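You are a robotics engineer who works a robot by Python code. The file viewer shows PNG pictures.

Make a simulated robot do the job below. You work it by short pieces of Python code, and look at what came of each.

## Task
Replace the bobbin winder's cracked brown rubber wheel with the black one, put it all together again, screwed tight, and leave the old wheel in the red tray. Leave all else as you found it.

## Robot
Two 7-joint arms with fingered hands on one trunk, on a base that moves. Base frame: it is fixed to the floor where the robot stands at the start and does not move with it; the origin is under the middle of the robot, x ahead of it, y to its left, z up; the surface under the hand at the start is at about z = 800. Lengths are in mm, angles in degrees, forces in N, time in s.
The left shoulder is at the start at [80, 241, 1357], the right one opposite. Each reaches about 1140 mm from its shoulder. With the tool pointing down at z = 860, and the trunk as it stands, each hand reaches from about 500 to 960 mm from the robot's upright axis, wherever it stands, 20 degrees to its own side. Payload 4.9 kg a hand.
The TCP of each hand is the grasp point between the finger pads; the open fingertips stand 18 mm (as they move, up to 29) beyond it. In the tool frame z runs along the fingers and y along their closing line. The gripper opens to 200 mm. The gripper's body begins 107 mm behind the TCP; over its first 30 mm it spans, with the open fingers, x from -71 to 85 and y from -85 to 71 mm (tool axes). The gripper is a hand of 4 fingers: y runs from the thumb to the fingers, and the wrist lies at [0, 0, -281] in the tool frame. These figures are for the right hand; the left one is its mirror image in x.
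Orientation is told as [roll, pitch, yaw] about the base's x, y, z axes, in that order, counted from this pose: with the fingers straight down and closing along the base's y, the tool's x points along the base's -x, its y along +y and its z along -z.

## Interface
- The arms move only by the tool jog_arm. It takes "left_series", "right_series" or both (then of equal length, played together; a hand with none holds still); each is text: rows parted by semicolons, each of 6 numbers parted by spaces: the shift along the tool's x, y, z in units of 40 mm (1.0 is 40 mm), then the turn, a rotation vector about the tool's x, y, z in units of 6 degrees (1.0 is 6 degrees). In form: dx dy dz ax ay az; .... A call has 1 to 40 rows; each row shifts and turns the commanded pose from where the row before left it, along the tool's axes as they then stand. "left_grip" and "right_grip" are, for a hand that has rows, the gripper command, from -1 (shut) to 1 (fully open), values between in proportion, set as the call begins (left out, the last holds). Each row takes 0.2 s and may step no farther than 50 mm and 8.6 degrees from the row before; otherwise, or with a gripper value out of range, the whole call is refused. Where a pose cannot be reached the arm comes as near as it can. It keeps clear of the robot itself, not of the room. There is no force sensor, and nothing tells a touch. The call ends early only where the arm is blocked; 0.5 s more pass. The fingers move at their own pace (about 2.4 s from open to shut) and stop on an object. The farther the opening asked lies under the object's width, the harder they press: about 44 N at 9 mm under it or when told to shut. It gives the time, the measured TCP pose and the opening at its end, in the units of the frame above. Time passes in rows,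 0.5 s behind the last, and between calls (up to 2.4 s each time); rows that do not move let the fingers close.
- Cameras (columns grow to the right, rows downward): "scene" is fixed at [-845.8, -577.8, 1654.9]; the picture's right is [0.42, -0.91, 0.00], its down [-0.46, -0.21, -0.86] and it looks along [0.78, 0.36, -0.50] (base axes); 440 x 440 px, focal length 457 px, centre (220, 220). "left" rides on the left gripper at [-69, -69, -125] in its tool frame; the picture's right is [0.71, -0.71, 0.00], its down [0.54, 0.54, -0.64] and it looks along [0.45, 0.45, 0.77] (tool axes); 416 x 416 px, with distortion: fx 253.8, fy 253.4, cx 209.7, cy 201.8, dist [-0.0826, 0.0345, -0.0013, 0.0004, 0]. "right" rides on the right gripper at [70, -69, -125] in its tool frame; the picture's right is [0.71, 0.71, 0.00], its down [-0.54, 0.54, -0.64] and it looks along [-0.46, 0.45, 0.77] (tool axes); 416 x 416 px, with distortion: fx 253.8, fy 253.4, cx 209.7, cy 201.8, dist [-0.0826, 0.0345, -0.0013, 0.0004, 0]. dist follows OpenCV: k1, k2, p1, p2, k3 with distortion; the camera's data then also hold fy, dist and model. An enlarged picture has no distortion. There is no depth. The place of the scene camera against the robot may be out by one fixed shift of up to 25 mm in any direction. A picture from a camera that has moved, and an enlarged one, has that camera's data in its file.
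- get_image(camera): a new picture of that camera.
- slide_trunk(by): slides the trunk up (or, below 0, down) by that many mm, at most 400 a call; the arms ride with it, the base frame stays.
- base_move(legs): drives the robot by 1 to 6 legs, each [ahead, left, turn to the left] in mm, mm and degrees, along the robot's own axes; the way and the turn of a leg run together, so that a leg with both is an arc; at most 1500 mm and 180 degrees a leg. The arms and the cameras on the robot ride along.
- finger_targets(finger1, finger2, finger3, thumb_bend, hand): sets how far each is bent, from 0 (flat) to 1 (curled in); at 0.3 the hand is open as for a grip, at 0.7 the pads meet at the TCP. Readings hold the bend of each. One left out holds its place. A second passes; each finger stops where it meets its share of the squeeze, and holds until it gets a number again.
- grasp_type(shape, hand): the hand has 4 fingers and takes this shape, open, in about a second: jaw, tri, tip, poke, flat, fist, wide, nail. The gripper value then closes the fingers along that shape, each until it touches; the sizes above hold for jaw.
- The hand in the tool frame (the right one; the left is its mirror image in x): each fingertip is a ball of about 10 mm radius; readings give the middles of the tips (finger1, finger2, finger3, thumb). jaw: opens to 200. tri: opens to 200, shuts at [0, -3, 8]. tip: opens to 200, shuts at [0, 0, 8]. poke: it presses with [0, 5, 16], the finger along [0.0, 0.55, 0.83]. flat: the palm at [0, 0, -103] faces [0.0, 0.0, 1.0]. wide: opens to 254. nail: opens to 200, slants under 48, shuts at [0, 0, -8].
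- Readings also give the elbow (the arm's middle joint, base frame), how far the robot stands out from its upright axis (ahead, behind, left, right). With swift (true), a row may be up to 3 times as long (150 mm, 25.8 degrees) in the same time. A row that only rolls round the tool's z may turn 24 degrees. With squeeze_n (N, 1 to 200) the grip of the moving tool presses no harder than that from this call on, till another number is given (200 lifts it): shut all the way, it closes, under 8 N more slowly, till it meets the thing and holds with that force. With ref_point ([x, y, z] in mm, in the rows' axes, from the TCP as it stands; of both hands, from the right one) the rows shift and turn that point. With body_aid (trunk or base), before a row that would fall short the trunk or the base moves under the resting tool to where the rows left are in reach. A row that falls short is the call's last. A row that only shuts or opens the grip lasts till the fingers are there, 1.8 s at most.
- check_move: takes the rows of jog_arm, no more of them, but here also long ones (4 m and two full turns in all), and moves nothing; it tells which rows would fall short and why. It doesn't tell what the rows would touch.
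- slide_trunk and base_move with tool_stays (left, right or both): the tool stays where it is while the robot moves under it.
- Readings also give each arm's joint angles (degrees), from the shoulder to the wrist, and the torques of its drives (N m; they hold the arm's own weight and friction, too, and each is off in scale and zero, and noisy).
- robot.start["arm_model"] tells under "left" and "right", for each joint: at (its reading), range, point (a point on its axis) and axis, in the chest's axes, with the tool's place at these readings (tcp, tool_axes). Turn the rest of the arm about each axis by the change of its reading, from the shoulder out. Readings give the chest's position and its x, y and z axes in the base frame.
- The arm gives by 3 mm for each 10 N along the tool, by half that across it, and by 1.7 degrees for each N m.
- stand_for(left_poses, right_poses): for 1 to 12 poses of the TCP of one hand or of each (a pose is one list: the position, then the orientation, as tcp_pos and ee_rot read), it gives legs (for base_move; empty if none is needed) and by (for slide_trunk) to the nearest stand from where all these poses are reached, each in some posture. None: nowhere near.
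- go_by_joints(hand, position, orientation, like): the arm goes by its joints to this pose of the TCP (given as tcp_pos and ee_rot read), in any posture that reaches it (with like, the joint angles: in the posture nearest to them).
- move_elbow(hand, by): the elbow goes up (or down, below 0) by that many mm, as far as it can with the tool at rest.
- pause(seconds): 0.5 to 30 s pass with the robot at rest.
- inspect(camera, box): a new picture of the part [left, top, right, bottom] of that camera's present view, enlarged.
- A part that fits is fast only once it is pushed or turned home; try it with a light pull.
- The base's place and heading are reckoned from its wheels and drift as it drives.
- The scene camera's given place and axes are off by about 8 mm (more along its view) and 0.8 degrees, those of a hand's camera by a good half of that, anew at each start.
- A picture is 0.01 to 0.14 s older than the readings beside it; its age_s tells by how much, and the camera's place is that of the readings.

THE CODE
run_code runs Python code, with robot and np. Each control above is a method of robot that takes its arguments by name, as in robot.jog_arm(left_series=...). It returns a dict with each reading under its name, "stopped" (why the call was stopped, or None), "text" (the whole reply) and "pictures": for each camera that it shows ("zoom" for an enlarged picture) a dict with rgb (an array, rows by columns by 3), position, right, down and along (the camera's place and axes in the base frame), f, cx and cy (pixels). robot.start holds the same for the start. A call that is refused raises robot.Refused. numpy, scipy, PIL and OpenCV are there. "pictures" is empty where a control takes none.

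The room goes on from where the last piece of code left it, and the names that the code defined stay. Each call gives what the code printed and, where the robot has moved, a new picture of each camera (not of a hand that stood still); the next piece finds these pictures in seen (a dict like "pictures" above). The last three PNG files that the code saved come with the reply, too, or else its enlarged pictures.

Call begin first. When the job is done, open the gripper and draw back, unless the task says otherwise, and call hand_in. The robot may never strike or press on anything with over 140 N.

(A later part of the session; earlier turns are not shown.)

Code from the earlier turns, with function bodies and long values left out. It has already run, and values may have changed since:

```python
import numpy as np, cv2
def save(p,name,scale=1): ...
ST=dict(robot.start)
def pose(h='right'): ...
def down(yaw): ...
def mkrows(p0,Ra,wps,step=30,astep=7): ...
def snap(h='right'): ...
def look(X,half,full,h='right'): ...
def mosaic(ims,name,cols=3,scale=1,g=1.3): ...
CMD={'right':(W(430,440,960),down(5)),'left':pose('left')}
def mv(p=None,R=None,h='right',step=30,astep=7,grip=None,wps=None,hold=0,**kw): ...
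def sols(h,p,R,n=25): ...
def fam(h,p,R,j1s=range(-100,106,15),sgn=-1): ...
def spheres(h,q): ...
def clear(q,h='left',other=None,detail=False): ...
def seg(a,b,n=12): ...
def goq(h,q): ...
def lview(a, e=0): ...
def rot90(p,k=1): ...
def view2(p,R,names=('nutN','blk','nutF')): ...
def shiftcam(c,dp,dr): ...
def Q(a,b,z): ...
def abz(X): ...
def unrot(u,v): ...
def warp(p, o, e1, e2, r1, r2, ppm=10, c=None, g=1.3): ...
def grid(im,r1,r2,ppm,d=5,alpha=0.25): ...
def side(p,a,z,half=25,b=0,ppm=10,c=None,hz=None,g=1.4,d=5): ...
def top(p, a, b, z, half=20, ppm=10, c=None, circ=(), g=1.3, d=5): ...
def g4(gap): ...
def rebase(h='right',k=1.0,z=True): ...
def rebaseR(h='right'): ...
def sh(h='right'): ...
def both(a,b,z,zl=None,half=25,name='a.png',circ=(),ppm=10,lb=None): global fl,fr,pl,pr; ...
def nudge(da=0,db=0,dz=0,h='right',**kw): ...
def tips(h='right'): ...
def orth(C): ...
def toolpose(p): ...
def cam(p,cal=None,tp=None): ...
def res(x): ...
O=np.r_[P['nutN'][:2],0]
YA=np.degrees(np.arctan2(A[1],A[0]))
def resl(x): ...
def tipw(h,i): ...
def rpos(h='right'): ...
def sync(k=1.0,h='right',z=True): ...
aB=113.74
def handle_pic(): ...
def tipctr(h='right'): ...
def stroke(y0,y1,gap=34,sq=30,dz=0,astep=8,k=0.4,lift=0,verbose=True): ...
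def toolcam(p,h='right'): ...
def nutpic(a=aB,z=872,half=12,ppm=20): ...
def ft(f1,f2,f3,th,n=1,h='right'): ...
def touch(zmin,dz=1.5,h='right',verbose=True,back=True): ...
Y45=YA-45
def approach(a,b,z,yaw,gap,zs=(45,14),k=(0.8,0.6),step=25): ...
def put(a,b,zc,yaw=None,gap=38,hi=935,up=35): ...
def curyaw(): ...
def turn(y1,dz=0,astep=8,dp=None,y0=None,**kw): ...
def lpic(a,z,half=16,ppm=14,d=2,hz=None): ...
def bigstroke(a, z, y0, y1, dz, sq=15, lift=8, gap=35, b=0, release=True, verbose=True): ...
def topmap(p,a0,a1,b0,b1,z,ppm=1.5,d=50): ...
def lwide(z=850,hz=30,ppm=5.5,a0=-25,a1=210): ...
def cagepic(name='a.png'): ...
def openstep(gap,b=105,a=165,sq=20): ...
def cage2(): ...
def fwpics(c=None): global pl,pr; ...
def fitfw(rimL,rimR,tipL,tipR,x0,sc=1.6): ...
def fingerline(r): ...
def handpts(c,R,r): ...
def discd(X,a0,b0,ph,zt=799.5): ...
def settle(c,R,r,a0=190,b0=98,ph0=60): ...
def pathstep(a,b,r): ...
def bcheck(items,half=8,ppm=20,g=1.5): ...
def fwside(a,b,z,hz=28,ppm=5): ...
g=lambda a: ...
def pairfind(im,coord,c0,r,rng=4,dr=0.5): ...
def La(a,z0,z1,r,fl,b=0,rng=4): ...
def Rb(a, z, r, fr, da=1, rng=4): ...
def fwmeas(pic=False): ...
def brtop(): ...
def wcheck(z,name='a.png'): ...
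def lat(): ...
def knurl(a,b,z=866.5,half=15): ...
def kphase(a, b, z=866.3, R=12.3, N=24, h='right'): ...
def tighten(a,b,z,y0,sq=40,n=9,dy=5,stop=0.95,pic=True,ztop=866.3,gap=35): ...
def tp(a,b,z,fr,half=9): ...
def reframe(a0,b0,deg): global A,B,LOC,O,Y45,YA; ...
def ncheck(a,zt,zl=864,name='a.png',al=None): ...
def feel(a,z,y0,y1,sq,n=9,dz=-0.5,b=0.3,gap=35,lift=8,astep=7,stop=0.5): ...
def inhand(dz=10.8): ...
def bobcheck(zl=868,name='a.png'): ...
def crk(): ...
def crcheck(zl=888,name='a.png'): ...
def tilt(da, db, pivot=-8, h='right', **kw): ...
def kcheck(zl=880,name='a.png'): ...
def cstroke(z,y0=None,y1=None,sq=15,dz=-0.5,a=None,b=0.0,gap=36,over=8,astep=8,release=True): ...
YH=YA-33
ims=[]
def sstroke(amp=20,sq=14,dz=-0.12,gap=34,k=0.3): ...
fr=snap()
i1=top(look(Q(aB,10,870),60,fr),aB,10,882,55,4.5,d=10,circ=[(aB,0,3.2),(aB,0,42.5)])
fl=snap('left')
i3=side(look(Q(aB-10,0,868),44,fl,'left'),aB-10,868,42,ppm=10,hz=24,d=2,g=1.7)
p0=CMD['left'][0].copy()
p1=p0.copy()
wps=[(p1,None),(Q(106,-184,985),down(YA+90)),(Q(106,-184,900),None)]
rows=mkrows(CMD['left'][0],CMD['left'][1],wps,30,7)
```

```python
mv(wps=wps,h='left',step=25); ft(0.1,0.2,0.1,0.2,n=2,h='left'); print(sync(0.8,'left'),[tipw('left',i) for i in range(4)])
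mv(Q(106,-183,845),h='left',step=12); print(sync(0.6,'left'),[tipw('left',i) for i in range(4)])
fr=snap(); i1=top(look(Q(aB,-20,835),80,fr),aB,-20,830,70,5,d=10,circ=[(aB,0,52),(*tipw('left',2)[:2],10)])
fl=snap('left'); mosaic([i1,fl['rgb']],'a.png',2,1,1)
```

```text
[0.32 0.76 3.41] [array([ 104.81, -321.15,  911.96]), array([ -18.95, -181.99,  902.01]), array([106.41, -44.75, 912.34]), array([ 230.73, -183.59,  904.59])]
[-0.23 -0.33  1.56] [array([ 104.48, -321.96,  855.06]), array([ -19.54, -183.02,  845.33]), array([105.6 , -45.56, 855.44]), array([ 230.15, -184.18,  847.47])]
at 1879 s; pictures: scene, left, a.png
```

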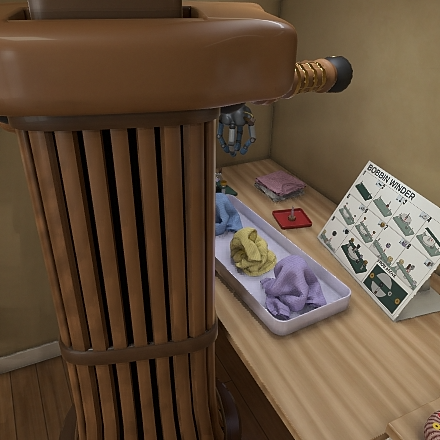

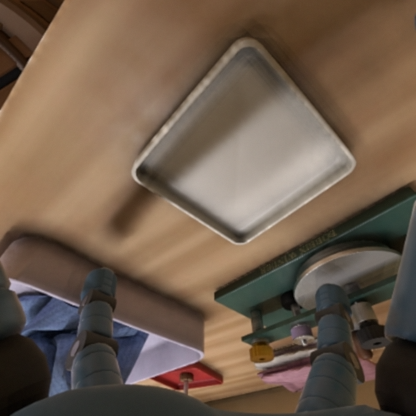

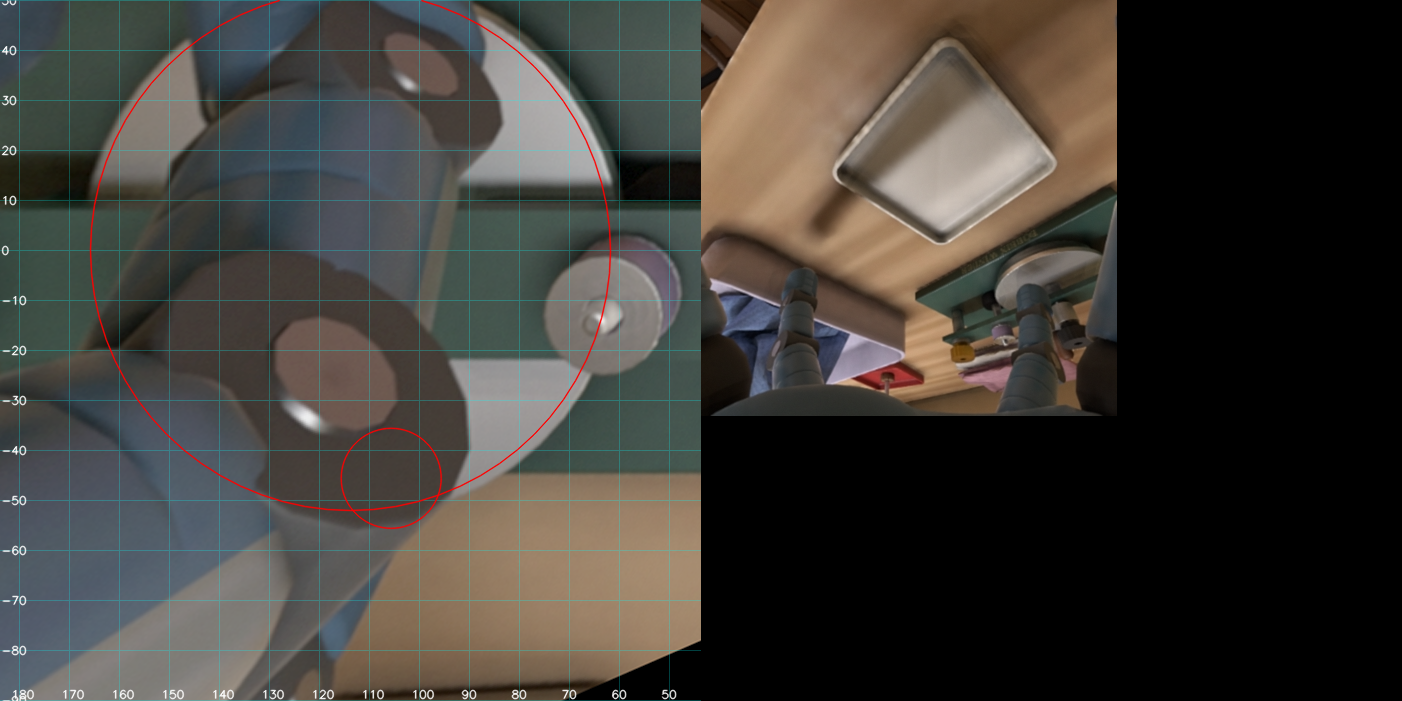

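```python
mv(Q(106,-180.5,833),h='left',step=6); print(sync(0.4,'left'),tipw('left',2),ST['left_joint torques'])
for z in (827,822,817,814):
    mv(Q(106,-180.5,z),h='left',step=3); print(z,abz(rpos('left')),[tipw('left',i) for i in (1,2,3)],ST['left_joint torques'])
mv(Q(aB+1,10,935),down(YA-78),step=20); sync(0.7)
fr=snap(); fl=snap('left'); mosaic([fr,fl],'a.png',2,2,1.3)
```

```text
[ 1.46 -0.76  0.2 ] [107.49 -43.61 842.54] [1.89, 30.4, 14.6, 8.04, -0.17, -0.3, -0.14]
827 [ 106.9  -180.31  827.38] [array([ -17.56, -180.39,  825.73]), array([108.22, -41.59, 839.01]), array([ 232.12, -182.01,  827.87])] [1.53, 28.33, 13.06, 7.73, -0.26, -0.31, -0.19]
822 [ 105.89 -180.74  823.9 ] [array([ -18.83, -180.3 ,  823.02]), array([106.71, -40.16, 838.34]), array([ 230.86, -181.51,  825.17])] [0.88, 26.69, 11.5, 6.8, -0.17, -0.68, -0.17]
817 [ 106.77 -179.1   820.82] [array([ -17.7 , -178.58,  819.1 ]), array([107.57, -38.56, 837.34]), array([ 231.98, -179.42,  821.69])] [0.52, 24.92, 10.02, 5.83, -0.3, -0.74, -0.17]
814 [ 107.44 -179.44  819.09] [array([ -17.46, -179.39,  817.6 ]), array([108.06, -39.75, 837.07]), array([ 232.22, -180.68,  820.19])] [0.61, 23.98, 9.5, 5.23, -0.35, -0.88, -0.15]
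at 1885 s; pictures: scene, right, left, a.png
```

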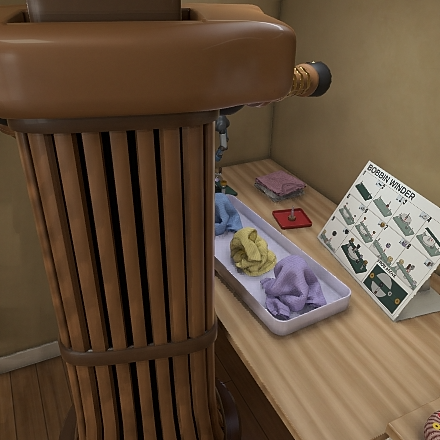

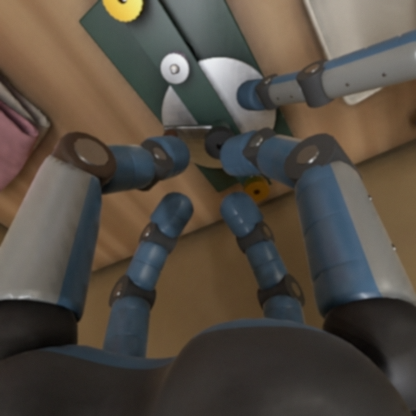

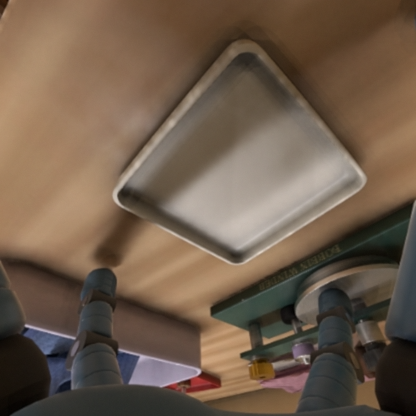

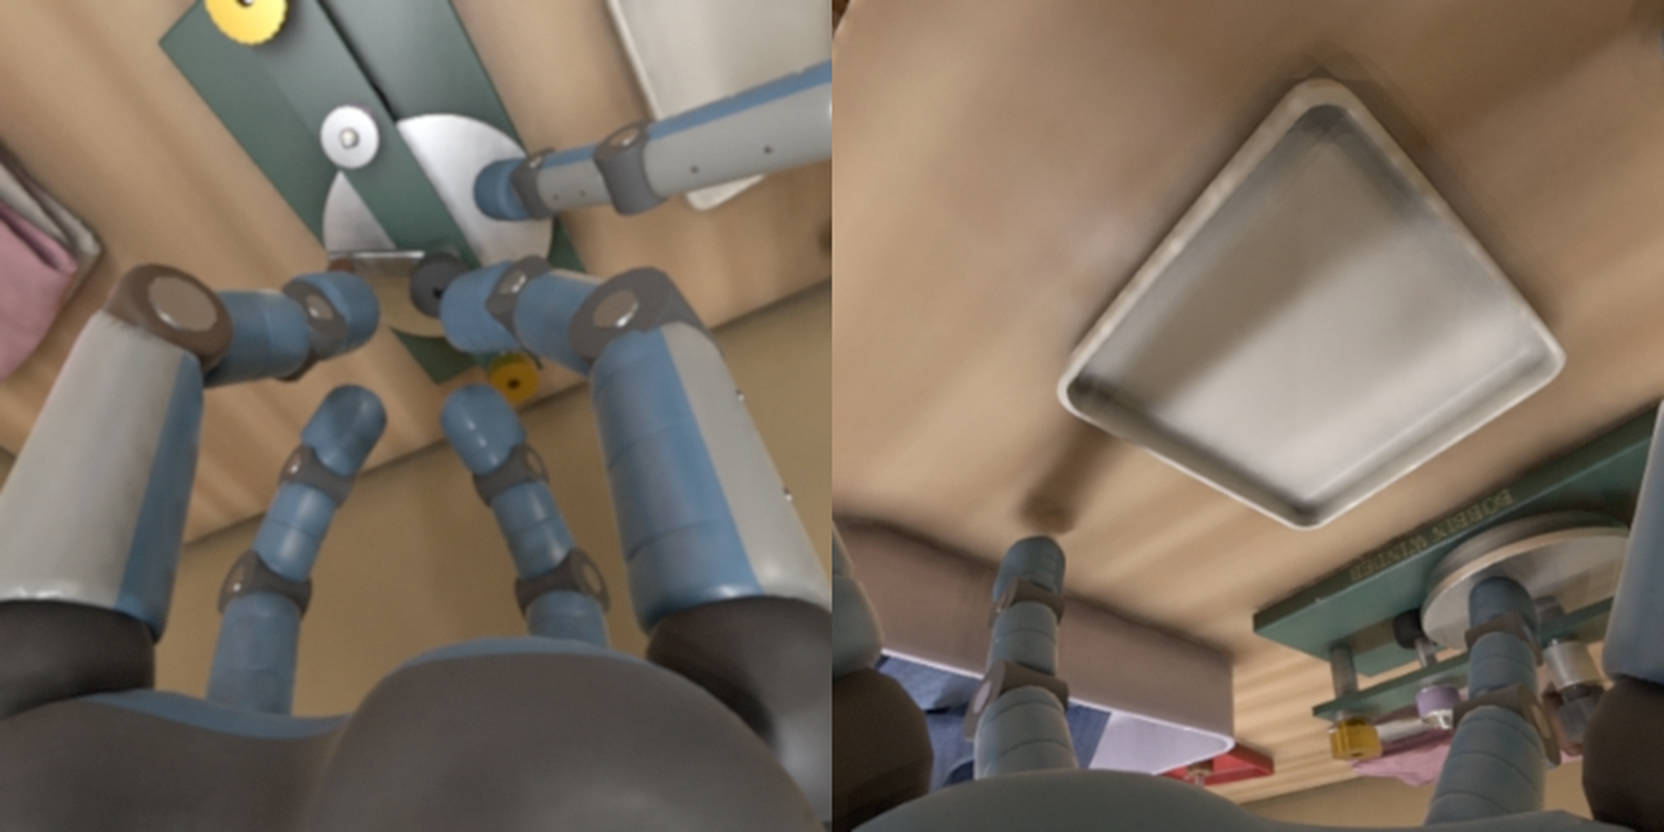

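```python
mv(Q(aB+1,0,905),grip=g4(36),step=12); sync(0.7); mv(Q(aB+1,0,881.5),step=8); sync(0.4)
turn(YA-24,astep=6); turn(Y45,astep=6); mv(Q(aB+1,-0.3,883.3))
YH=Y45; ims=[nutpic()]
for i in range(8):
    t=sstroke(amp=19)
    if t is False or t>0.45: break
    if i%4==3: turn(Y45); ims.append(nutpic())
mosaic(ims,'a.png',4,1,1); save(snap(),'c.png',2)
```

```text
ctr [-0.02  0.49] pos [115.37   0.39 882.3 ] gap 23.0 22.6 tq7 0.19 lat [ 0.  -1.  -0.4 -0.4]
ctr [0.36 0.62] pos [115.37   0.39 883.4 ] gap 20.6 20.6 tq7 0.14 lat [ 0.   0.7  0.2 -0.7]
ctr [-0.55  0.57] pos [115.13   0.56 882.4 ] gap 19.6 17.6 tq7 0.21 lat [-0.3  0.4  0.3 -0.9]
ctr [-0.58 -0.17] pos [114.46   1.17 884.4 ] gap 18.3 17.9 tq7 0.21 lat [ 0.2  0.5  0.5 -0.2]
ctr [-0.45  0.01] pos [115.65  -0.43 883.5 ] gap 21.0 21.1 tq7 0.17 lat [-0.2 -0.4 -0.3 -1. ]
ctr [-1.93 -0.5 ] pos [114.93   1.82 885.  ] gap 20.7 20.9 tq7 0.18 lat [ 1.   0.9 -0.9  0.6]
ctr [ 0.87 -0.08] pos [114.95  -0.54 881.6 ] gap 19.7 20.1 tq7 0.16 lat [-0.2  0.6  1.1  0.5]
ctr [ 0.16 -0.09] pos [116.02  -0.08 882.9 ] gap 19.5 19.9 tq7 0.26 lat [-0.4  0.1 -0.5  0.7]
at 1933 s; pictures: scene, right, a.png, c.png
```

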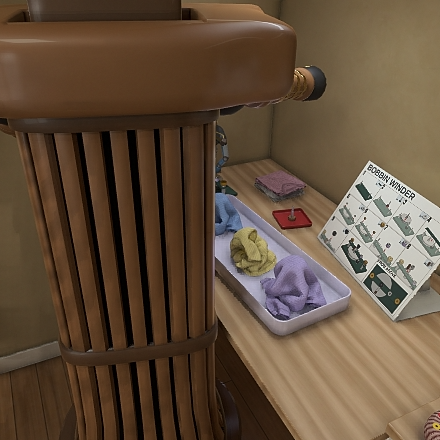

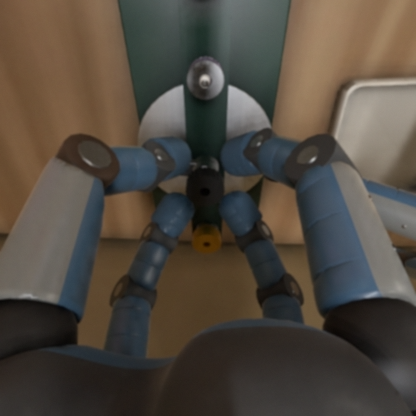

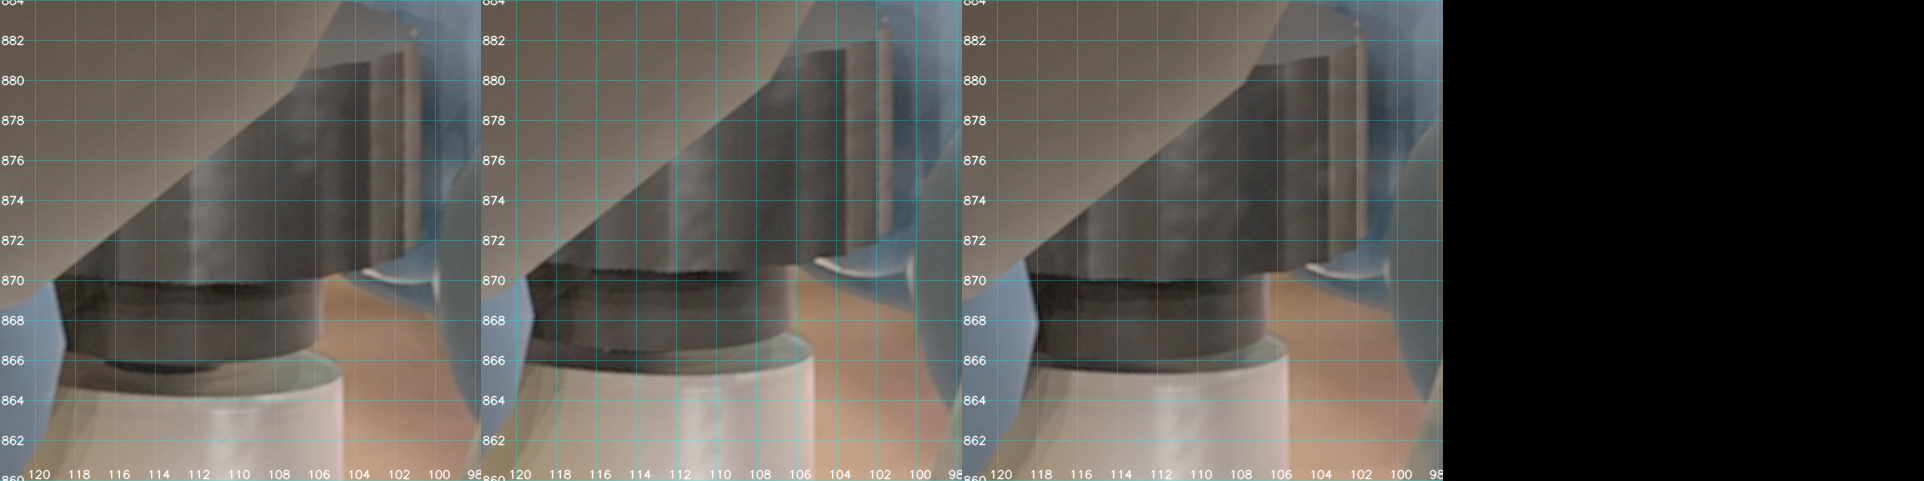

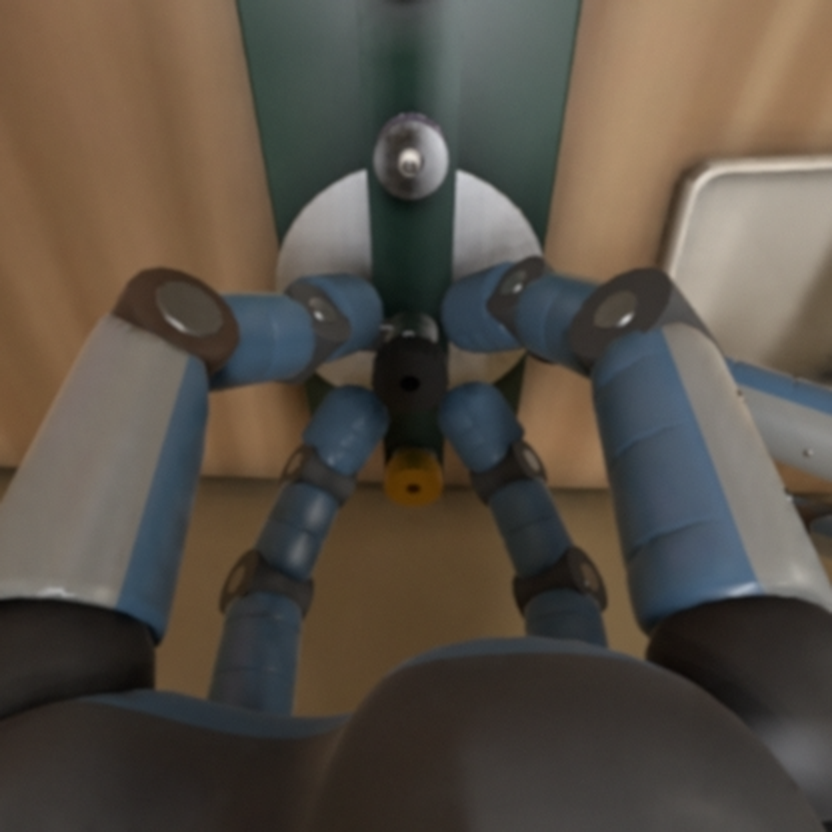

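```python
ims=[]
for i in range(14):
    t=sstroke(amp=19,sq=18,dz=-0.08)
    if t is False or t>0.43: break
    if i%4==3: turn(Y45); ims.append(nutpic())
turn(Y45); ims.append(nutpic()); print(i,tipw('left',2))
mosaic(ims,'a.png',4,1,1); save(snap(),'c.png',2)
```

```text
ctr [-0.64  0.52] pos [115.99   0.56 883.1 ] gap 19.5 19.5 tq7 0.15 lat [-0.1 -0.4 -0.4  0.6]
ctr [-0.09  0.29] pos [114.71  -0.37 882.3 ] gap 20.2 19.2 tq7 0.2 lat [ 0.5  1.4  0.8 -0.3]
ctr [-0.7  -0.28] pos [116.     0.92 882.  ] gap 19.1 18.9 tq7 0.15 lat [-1.1  1.3  0.8  0.4]
ctr [-1.32  0.3 ] pos [115.69   0.65 881.9 ] gap 20.3 19.6 tq7 0.24 lat [ 0.1  1.1  1.2 -0.3]
ctr [-0.45 -0.11] pos [115.3   -0.05 882.8 ] gap 22.4 21.3 tq7 0.12 lat [-0.3  0.1  0.8 -0.4]
ctr [-0.46  1.06] pos [116.45   0.35 882.8 ] gap 21.3 21.3 tq7 0.19 lat [ 1.7 -0.7  0.2 -0.4]
ctr [0.23 0.78] pos [115.24  -0.14 883.1 ] gap 20.2 20.3 tq7 0.26 lat [-0.2 -0.6  0.3  0.6]
ctr [ 0.96 -0.14] pos [113.95   0.8  882.  ] gap 19.3 20.3 tq7 0.16 lat [ 0.7 -0.  -0.4 -0.1]
ctr [-0.15  0.87] pos [114.15   0.4  881.  ] gap 23.2 23.3 tq7 0.21 lat [ 0.4 -0.3 -0.3  0.5]
ctr [ 0.31 -0.29] pos [113.67   0.76 882.6 ] gap 19.6 20.3 tq7 0.19 lat [ 0.9 -0.1 -0.9  0.6]
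ctr [-0.58  0.05] pos [115.56   0.13 882.8 ] gap 21.9 21.9 tq7 0.25 lat [-0.1  0.4  0.6  0.6]
ctr [-1.01 -0.1 ] pos [114.5    0.03 882.  ] gap 20.7 20.7 tq7 0.1 lat [-0.2  1.1  0.4  0.4]
ctr [-0.1  -0.83] pos [113.6    1.17 882.5 ] gap 18.8 18.7 tq7 0.21 lat [ 0.6 -0.2  0.3 -0.3]
ctr [ 0.71 -0.32] pos [114.63   0.55 882.4 ] gap 19.1 20.0 tq7 0.3 lat [-2.4 -2.7 -2.2 -0.6]
13 [107.59 -34.91 838.05]
at 2012 s; pictures: scene, a.png, c.png
```

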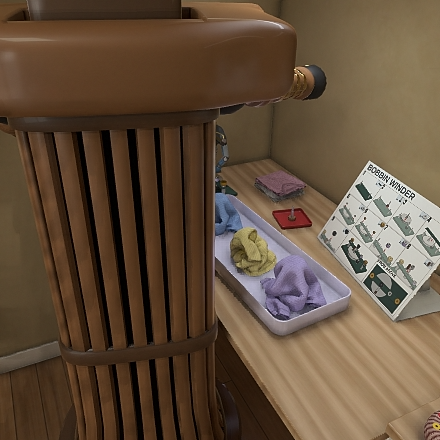

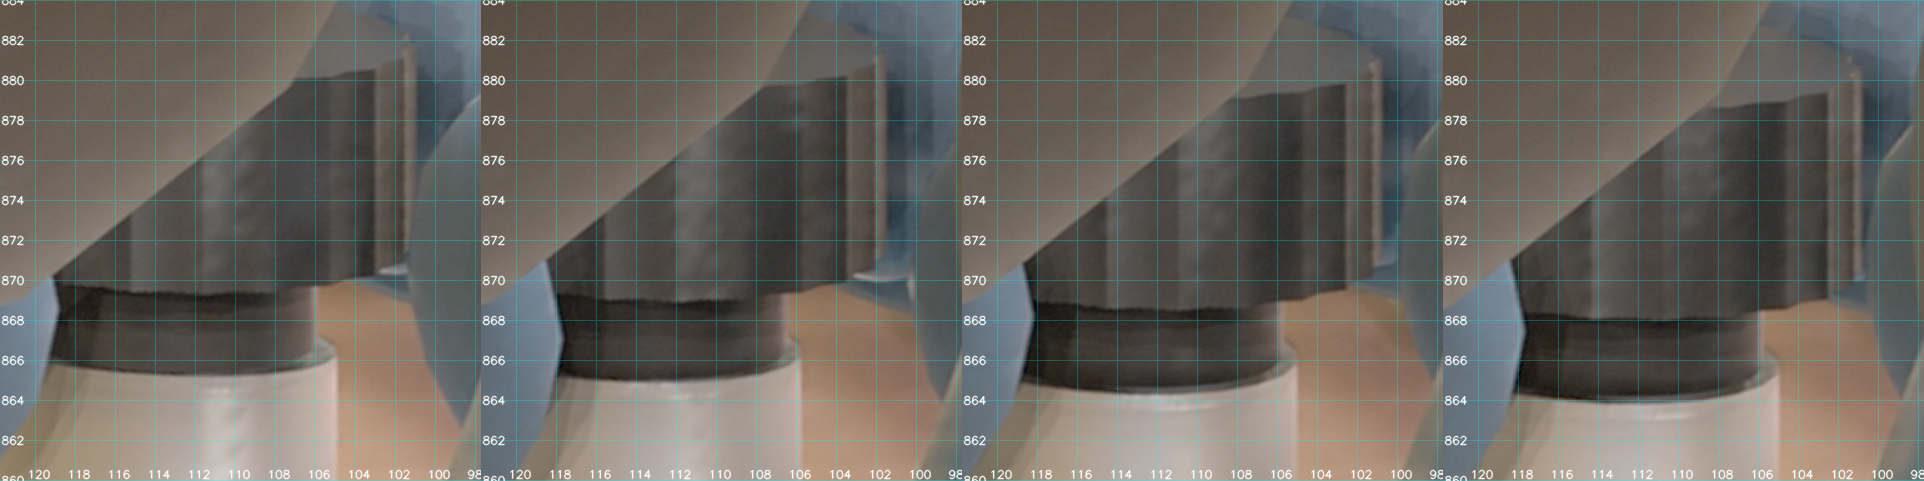

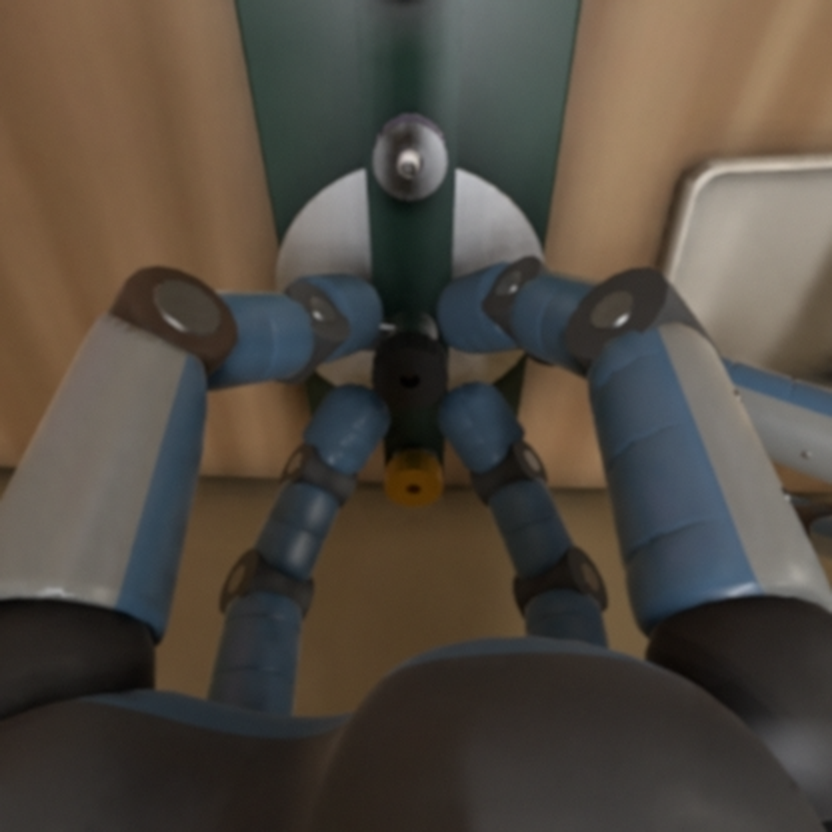

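```python
def tstroke(sq=22,amp=16,n=4,stop=0.66,gap=34,a=None,b=0.2,z=881.3):
    turn(YH+amp+3,astep=12); turn(YH+amp); sync(0.4); mv(Q(aB+1.0 if a is None else a,b,z))
    mv(grip=-1,squeeze_n=sq); c=tipctr(); g0=ST['right_finger_gap']
    if g0>26: print('finger on handle?',g0); mv(grip=g4(gap)); return False
    ts=[];ls=[]
    for i in range(n):
        turn(YH+amp-2*amp*(i+1)/n,astep=5,dp=0.4*np.r_[c[:2],0]/n); ts.append(ST['right_joint torques'][-1]); ls.append(round(lat()[:3].mean(),1))
        if ts[-1]>stop or ls[-1]>3: break
    print('ctr',abz(O+c)[:2],'gap',g0,'tq7',ts,'lat',[float(l) for l in ls],'L',tipw('left',2),ST['left_fingertips'][2],ST['left_joint torques'][-1])
    mv(grip=g4(gap)); return max(ts)
ims=[]
for i in range(4):
    t=tstroke(); turn(Y45); ims.append(nutpic())
    if t is False or t>0.6: break
mosaic(ims,'a.png',4,1,1); save(snap(),'c.png',2)
```

```text
ctr [-1.86  0.17] gap 20.9 tq7 [0.45, 0.31, 0.41, 0.41] lat [-0.9, -1.2, -1.0, -0.3] L [110.13 -34.95 837.88] [145.1, -0.8, -12.4] -0.33
ctr [ 0.26 -0.88] gap 19.4 tq7 [0.1, 0.19, 0.34, 0.37] lat [-1.1, -2.3, -2.1, -1.2] L [111.91 -33.49 839.1 ] [145.6, -2.1, -14.3] -0.45
ctr [ 0.28 -1.33] gap 20.9 tq7 [0.2, 0.14, 0.31, 0.31] lat [-1.5, -2.2, 0.4, 0.0] L [110.42 -34.36 838.9 ] [145.8, -0.4, -13.4] -0.39
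ctr [ 0.1  -1.32] gap 18.3 tq7 [0.33, 0.45, 0.44, 0.37] lat [-2.4, -2.4, -1.2, 0.3] L [113.44 -34.28 836.92] [144.9, -2.2, -13.0] -0.59
at 2047 s; pictures: scene, a.png, c.png
```

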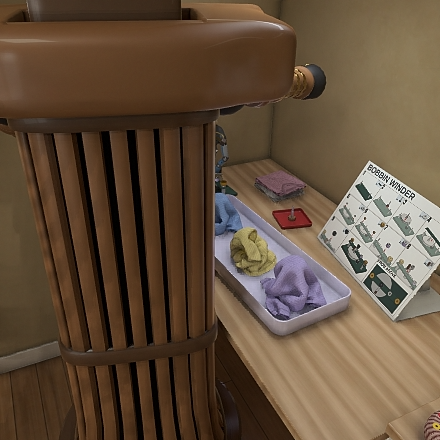

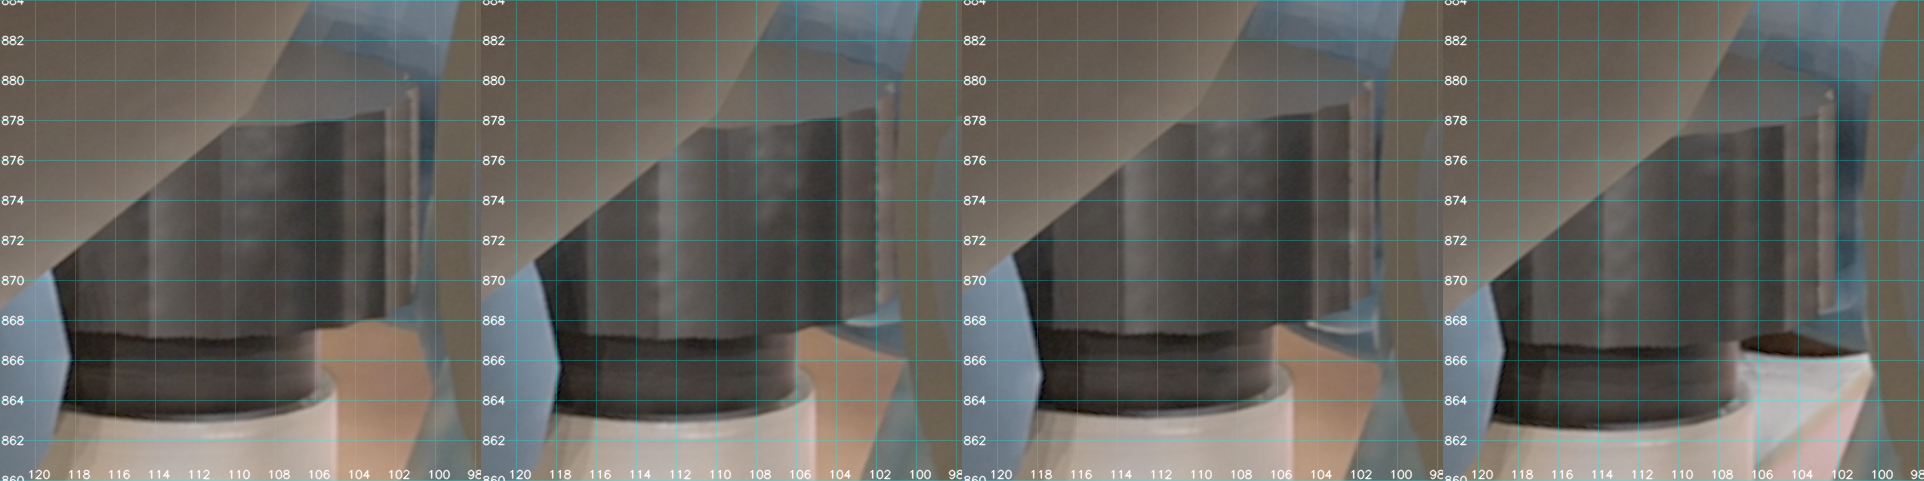

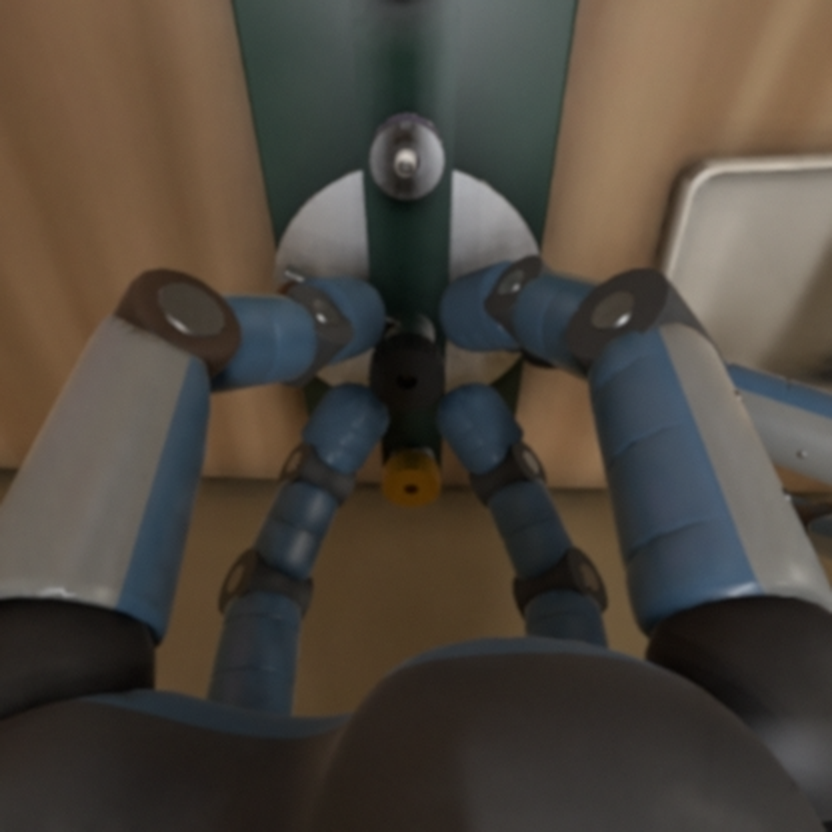

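```python
nudge(dz=28,step=8); mv(Q(106,-183,845),h='left',step=8)
mv(Q(aB,10,925),down(Y45),grip=g4(100),step=12); mv(grip=g4(100))
ft(0.1,0.15,0.1,0.15,n=1,h='left'); print(sync(0.6,'left'),[tipw('left',i) for i in range(4)])
fr=snap(); i1=top(look(Q(aB,10,870),60,fr),aB,10,880,55,4.5,d=10,circ=[(aB,0,3.2),(aB,0,42.5)])
i2=top(look(Q(aB,-10,835),70,fr),aB,-10,830,62,4,d=10,circ=[(aB,0,52)])
mosaic([i1,i2,nutpic()],'a.png',3,1,1)
```

```text
[1.37 0.14 0.23] [array([ 107.09, -321.7 ,  853.7 ]), array([ -24.39, -182.56,  848.02]), array([108.13, -44.41, 853.5 ]), array([ 239.99, -183.75,  851.19])]
at 2052 s; pictures: scene, right, left, a.png
```

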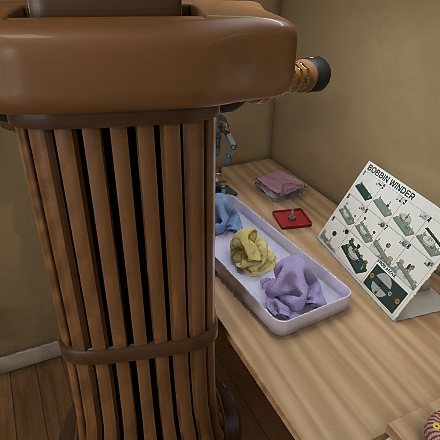

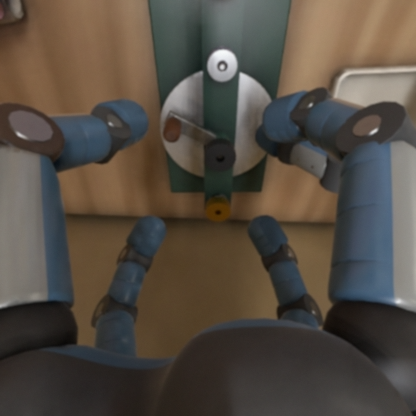

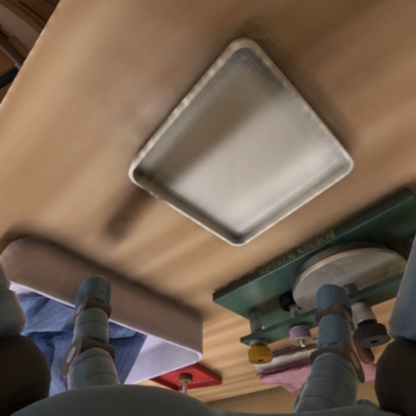

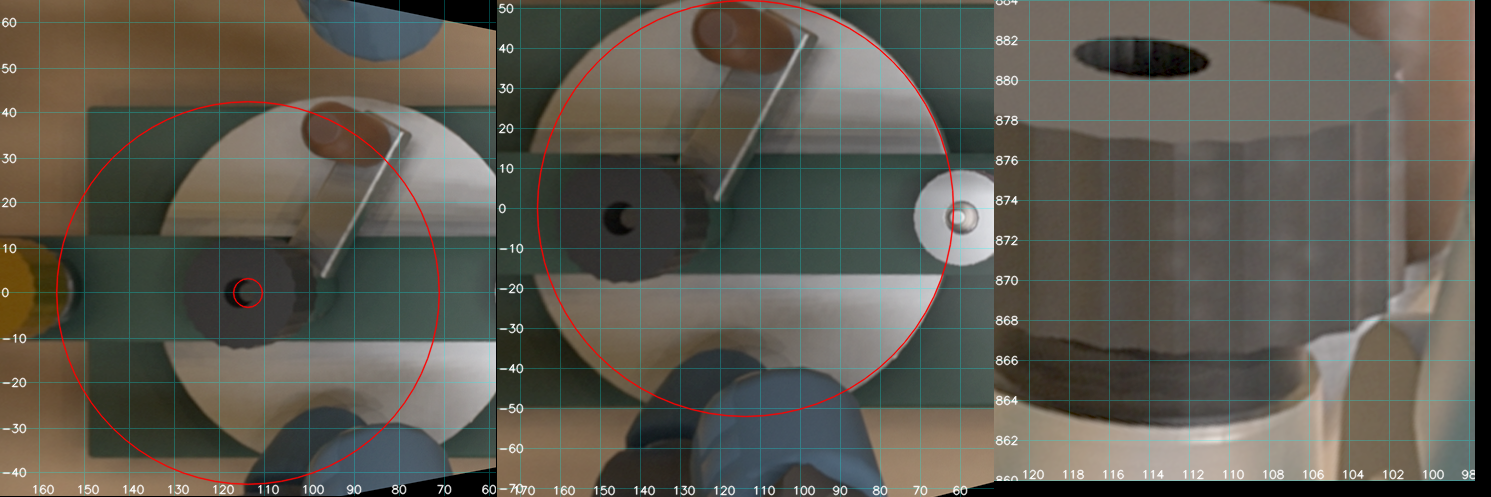

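```python
mv(Q(106,-210,848),h='left',step=10)
mv(grip=g4(36)); turn(YA-73,astep=10); mv(Q(aB+1,0,905),step=12); sync(0.7); mv(Q(aB+1,0,880.5),step=8); sync(0.4)
turn(YA-10,astep=6); turn(YA-33,astep=6); nudge(dz=28,step=10); turn(Y45); mv(Q(aB,10,925),grip=g4(100),step=12); mv(grip=g4(100))
fr=snap(); i1=top(look(Q(aB,10,870),60,fr),aB,10,880,55,4.5,d=10,circ=[(aB,0,3.2),(aB,0,42.5)])
mv(Q(108,-185,845),h='left',step=10); sync(0.6,'left'); mv(Q(108,-185,833),h='left',step=6); print(sync(0.4,'left'),tipw('left',2),ST['left_joint torques'])
for z in (826,820,814,809,806):
    mv(Q(108,-185-0.15*(830-z),z),h='left',step=3); print(z,abz(rpos('left')),[tipw('left',i) for i in (1,2,3)],ST['left_joint torques'])
fr=snap(); i2=top(look(Q(aB,-10,835),70,fr),aB,-10,830,62,4,d=10,circ=[(aB,0,52)])
mosaic([i1,i2],'a.png',2,1,1)
```

```text
[ 0.77  1.37 -0.8 ] [109.31 -45.5  841.2 ] [1.3, 29.4, 14.48, 7.74, -0.21, -0.3, -0.21]
826 [ 107.26 -185.88  827.68] [array([ -24.8 , -184.89,  830.25]), array([108.41, -46.91, 838.76]), array([ 239.58, -186.1 ,  832.96])] [2.37, 27.97, 12.88, 7.5, -0.23, -0.73, -0.18]
820 [ 107.54 -186.48  822.67] [array([ -23.54, -185.66,  825.65]), array([109.06, -46.58, 837.65]), array([ 240.84, -187.86,  828.36])] [1.2, 25.3, 10.51, 6.35, -0.11, -1.03, -0.26]
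814 [ 107.98 -186.84  819.33] [array([ -24.32, -185.76,  822.25]), array([108.28, -46.86, 836.21]), array([ 240.06, -187.99,  824.95])] [0.27, 23.55, 9.18, 5.59, -0.07, -1.16, -0.25]
809 [ 107.27 -187.9   817.11] [array([ -25.35, -187.02,  820.1 ]), array([107.12, -47.04, 837.59]), array([ 239.02, -189.36,  823.71])] [0.48, 21.83, 7.74, 4.83, -0.09, -1.54, -0.29]
806 [ 108.16 -186.95  815.04] [array([ -23.76, -186.25,  818.32]), array([108.53, -46.58, 837.4 ]), array([ 240.62, -188.59,  821.48])] [0.36, 20.76, 6.83, 4.22, -0.13, -1.72, -0.26]
at 2071 s; pictures: scene, left, a.png
```

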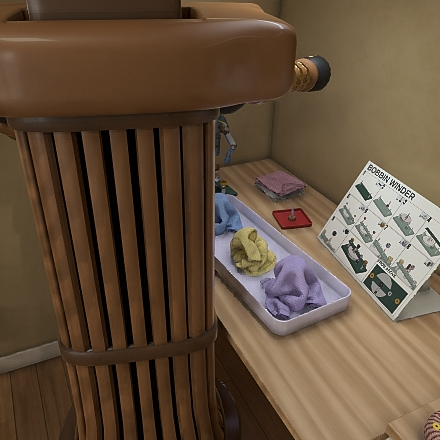

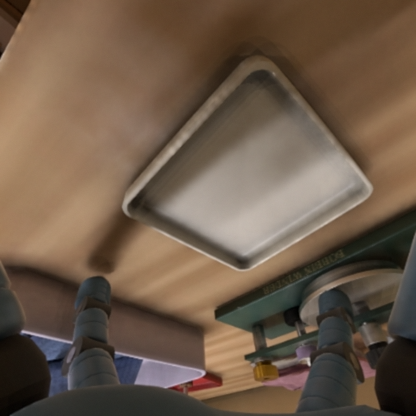

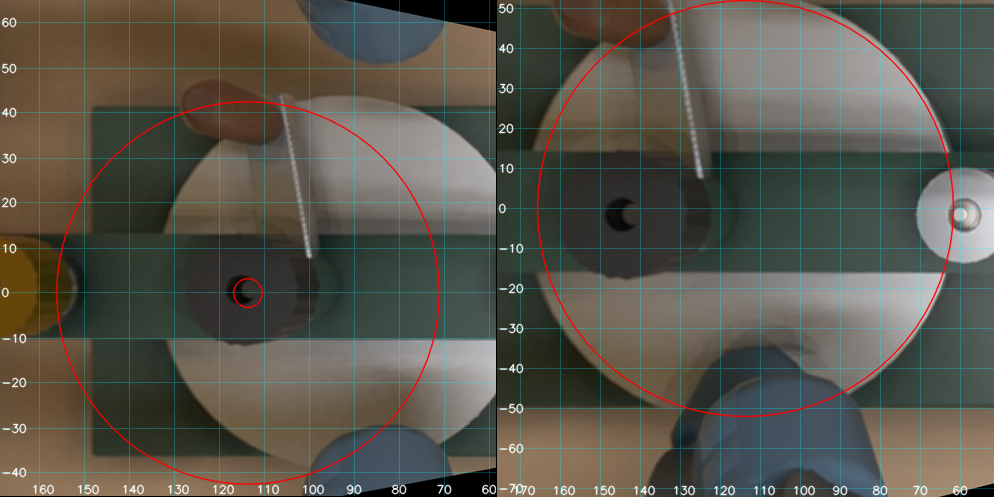

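```python
YH=YA-36
mv(grip=g4(34)); turn(YH,astep=10); mv(Q(aB+1,0.3,905),step=12); sync(0.7); mv(Q(aB+1,0.3,881.5),step=8); sync(0.4)
ims=[]
for i in range(3):
    t=tstroke(sq=24,amp=17,n=6,stop=0.64,a=aB+0.7,b=0.0); turn(Y45); ims.append(nutpic())
    if t is False or t>0.6: break
mosaic(ims,'a.png',4,1,1); save(snap(),'c.png',2)
```

```text
ctr [ 1.65 -0.17] gap 20.3 tq7 [0.34, 0.37, 0.37, 0.4, 0.53, 0.44] lat [-1.8, -1.9, -1.9, 1.0, 0.5, -0.1] L [110.79 -45.69 837.19] [142.8, -0.7, -11.9] -0.31
ctr [ 0.49 -0.68] gap 17.1 tq7 [0.23, 0.4, 0.44, 0.51, 0.49, 0.52] lat [-1.3, -2.7, -2.7, -1.4, -1.1, -1.0] L [111.15 -46.43 837.93] [142.7, -1.0, -11.8] -0.38
ctr [ 0.02 -0.05] gap 21.4 tq7 [0.15, 0.05, 0.23, 0.33, 0.53, 0.6] lat [-0.9, -1.4, -1.8, -0.8, -1.9, -1.9] L [112.   -46.45 837.93] [142.7, -1.0, -11.8] -0.47
at 2105 s; pictures: scene, right, a.png, c.png
```

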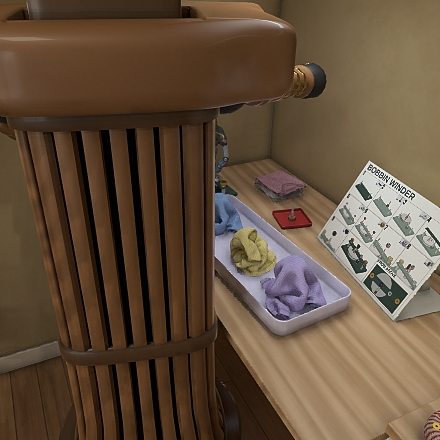

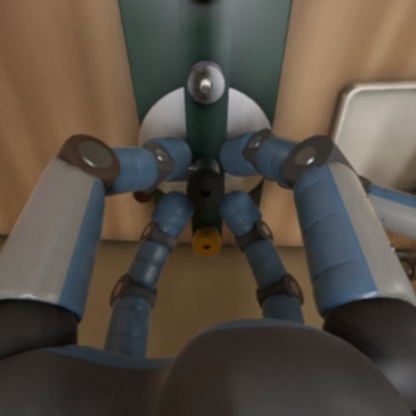

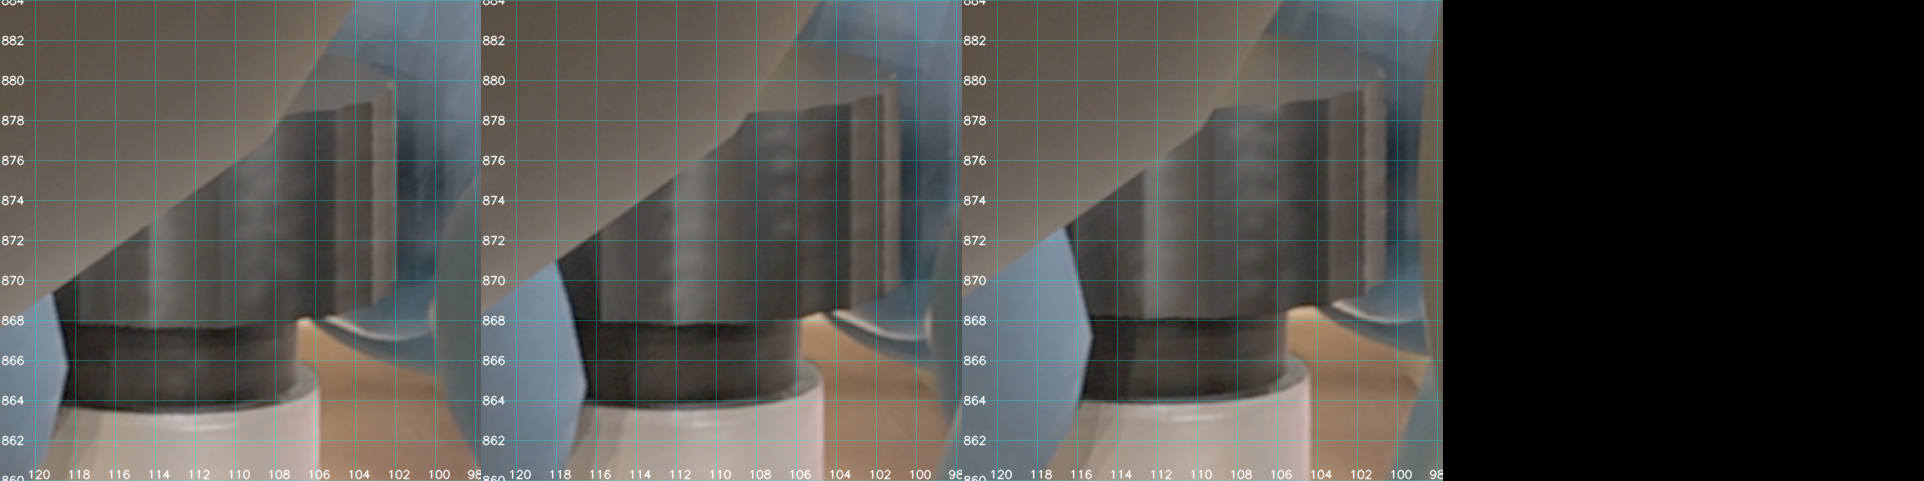

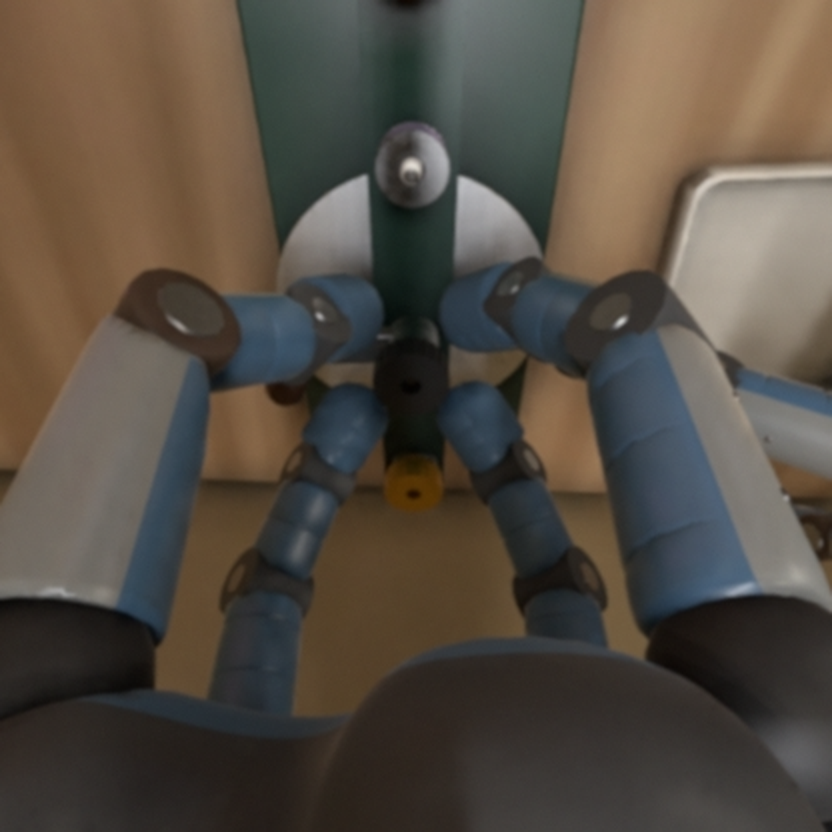

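```python
t=tstroke(sq=24,amp=17,n=7,stop=0.66,a=aB+0.7,b=0.0); turn(Y45); i0=nutpic()
nudge(dz=30,step=8)
mv(Q(108,-186,830),h='left',step=5); mv(Q(108,-200,860),h='left',step=10); mv(Q(106,-200,985),h='left',step=22)
mv(Q(aB,10,930),down(Y45),grip=g4(100),step=12); mv(grip=g4(100))
fr=snap(); i1=top(look(Q(aB,10,870),60,fr),aB,10,880,55,4.5,d=10,circ=[(aB,0,3.2),(aB,0,42.5)])
mosaic([i0,i1],'a.png',2,1,1)
```

```text
ctr [0.64 0.59] gap 18.2 tq7 [0.17, 0.26, 0.32, 0.56, 0.49, 0.5, 0.6] lat [-1.3, -1.8, -2.3, 0.0, -0.4, 0.9, -0.4] L [112.23 -46.32 837.93] [142.7, -1.0, -11.8] -0.5
at 2121 s; pictures: scene, right, left, a.png
```

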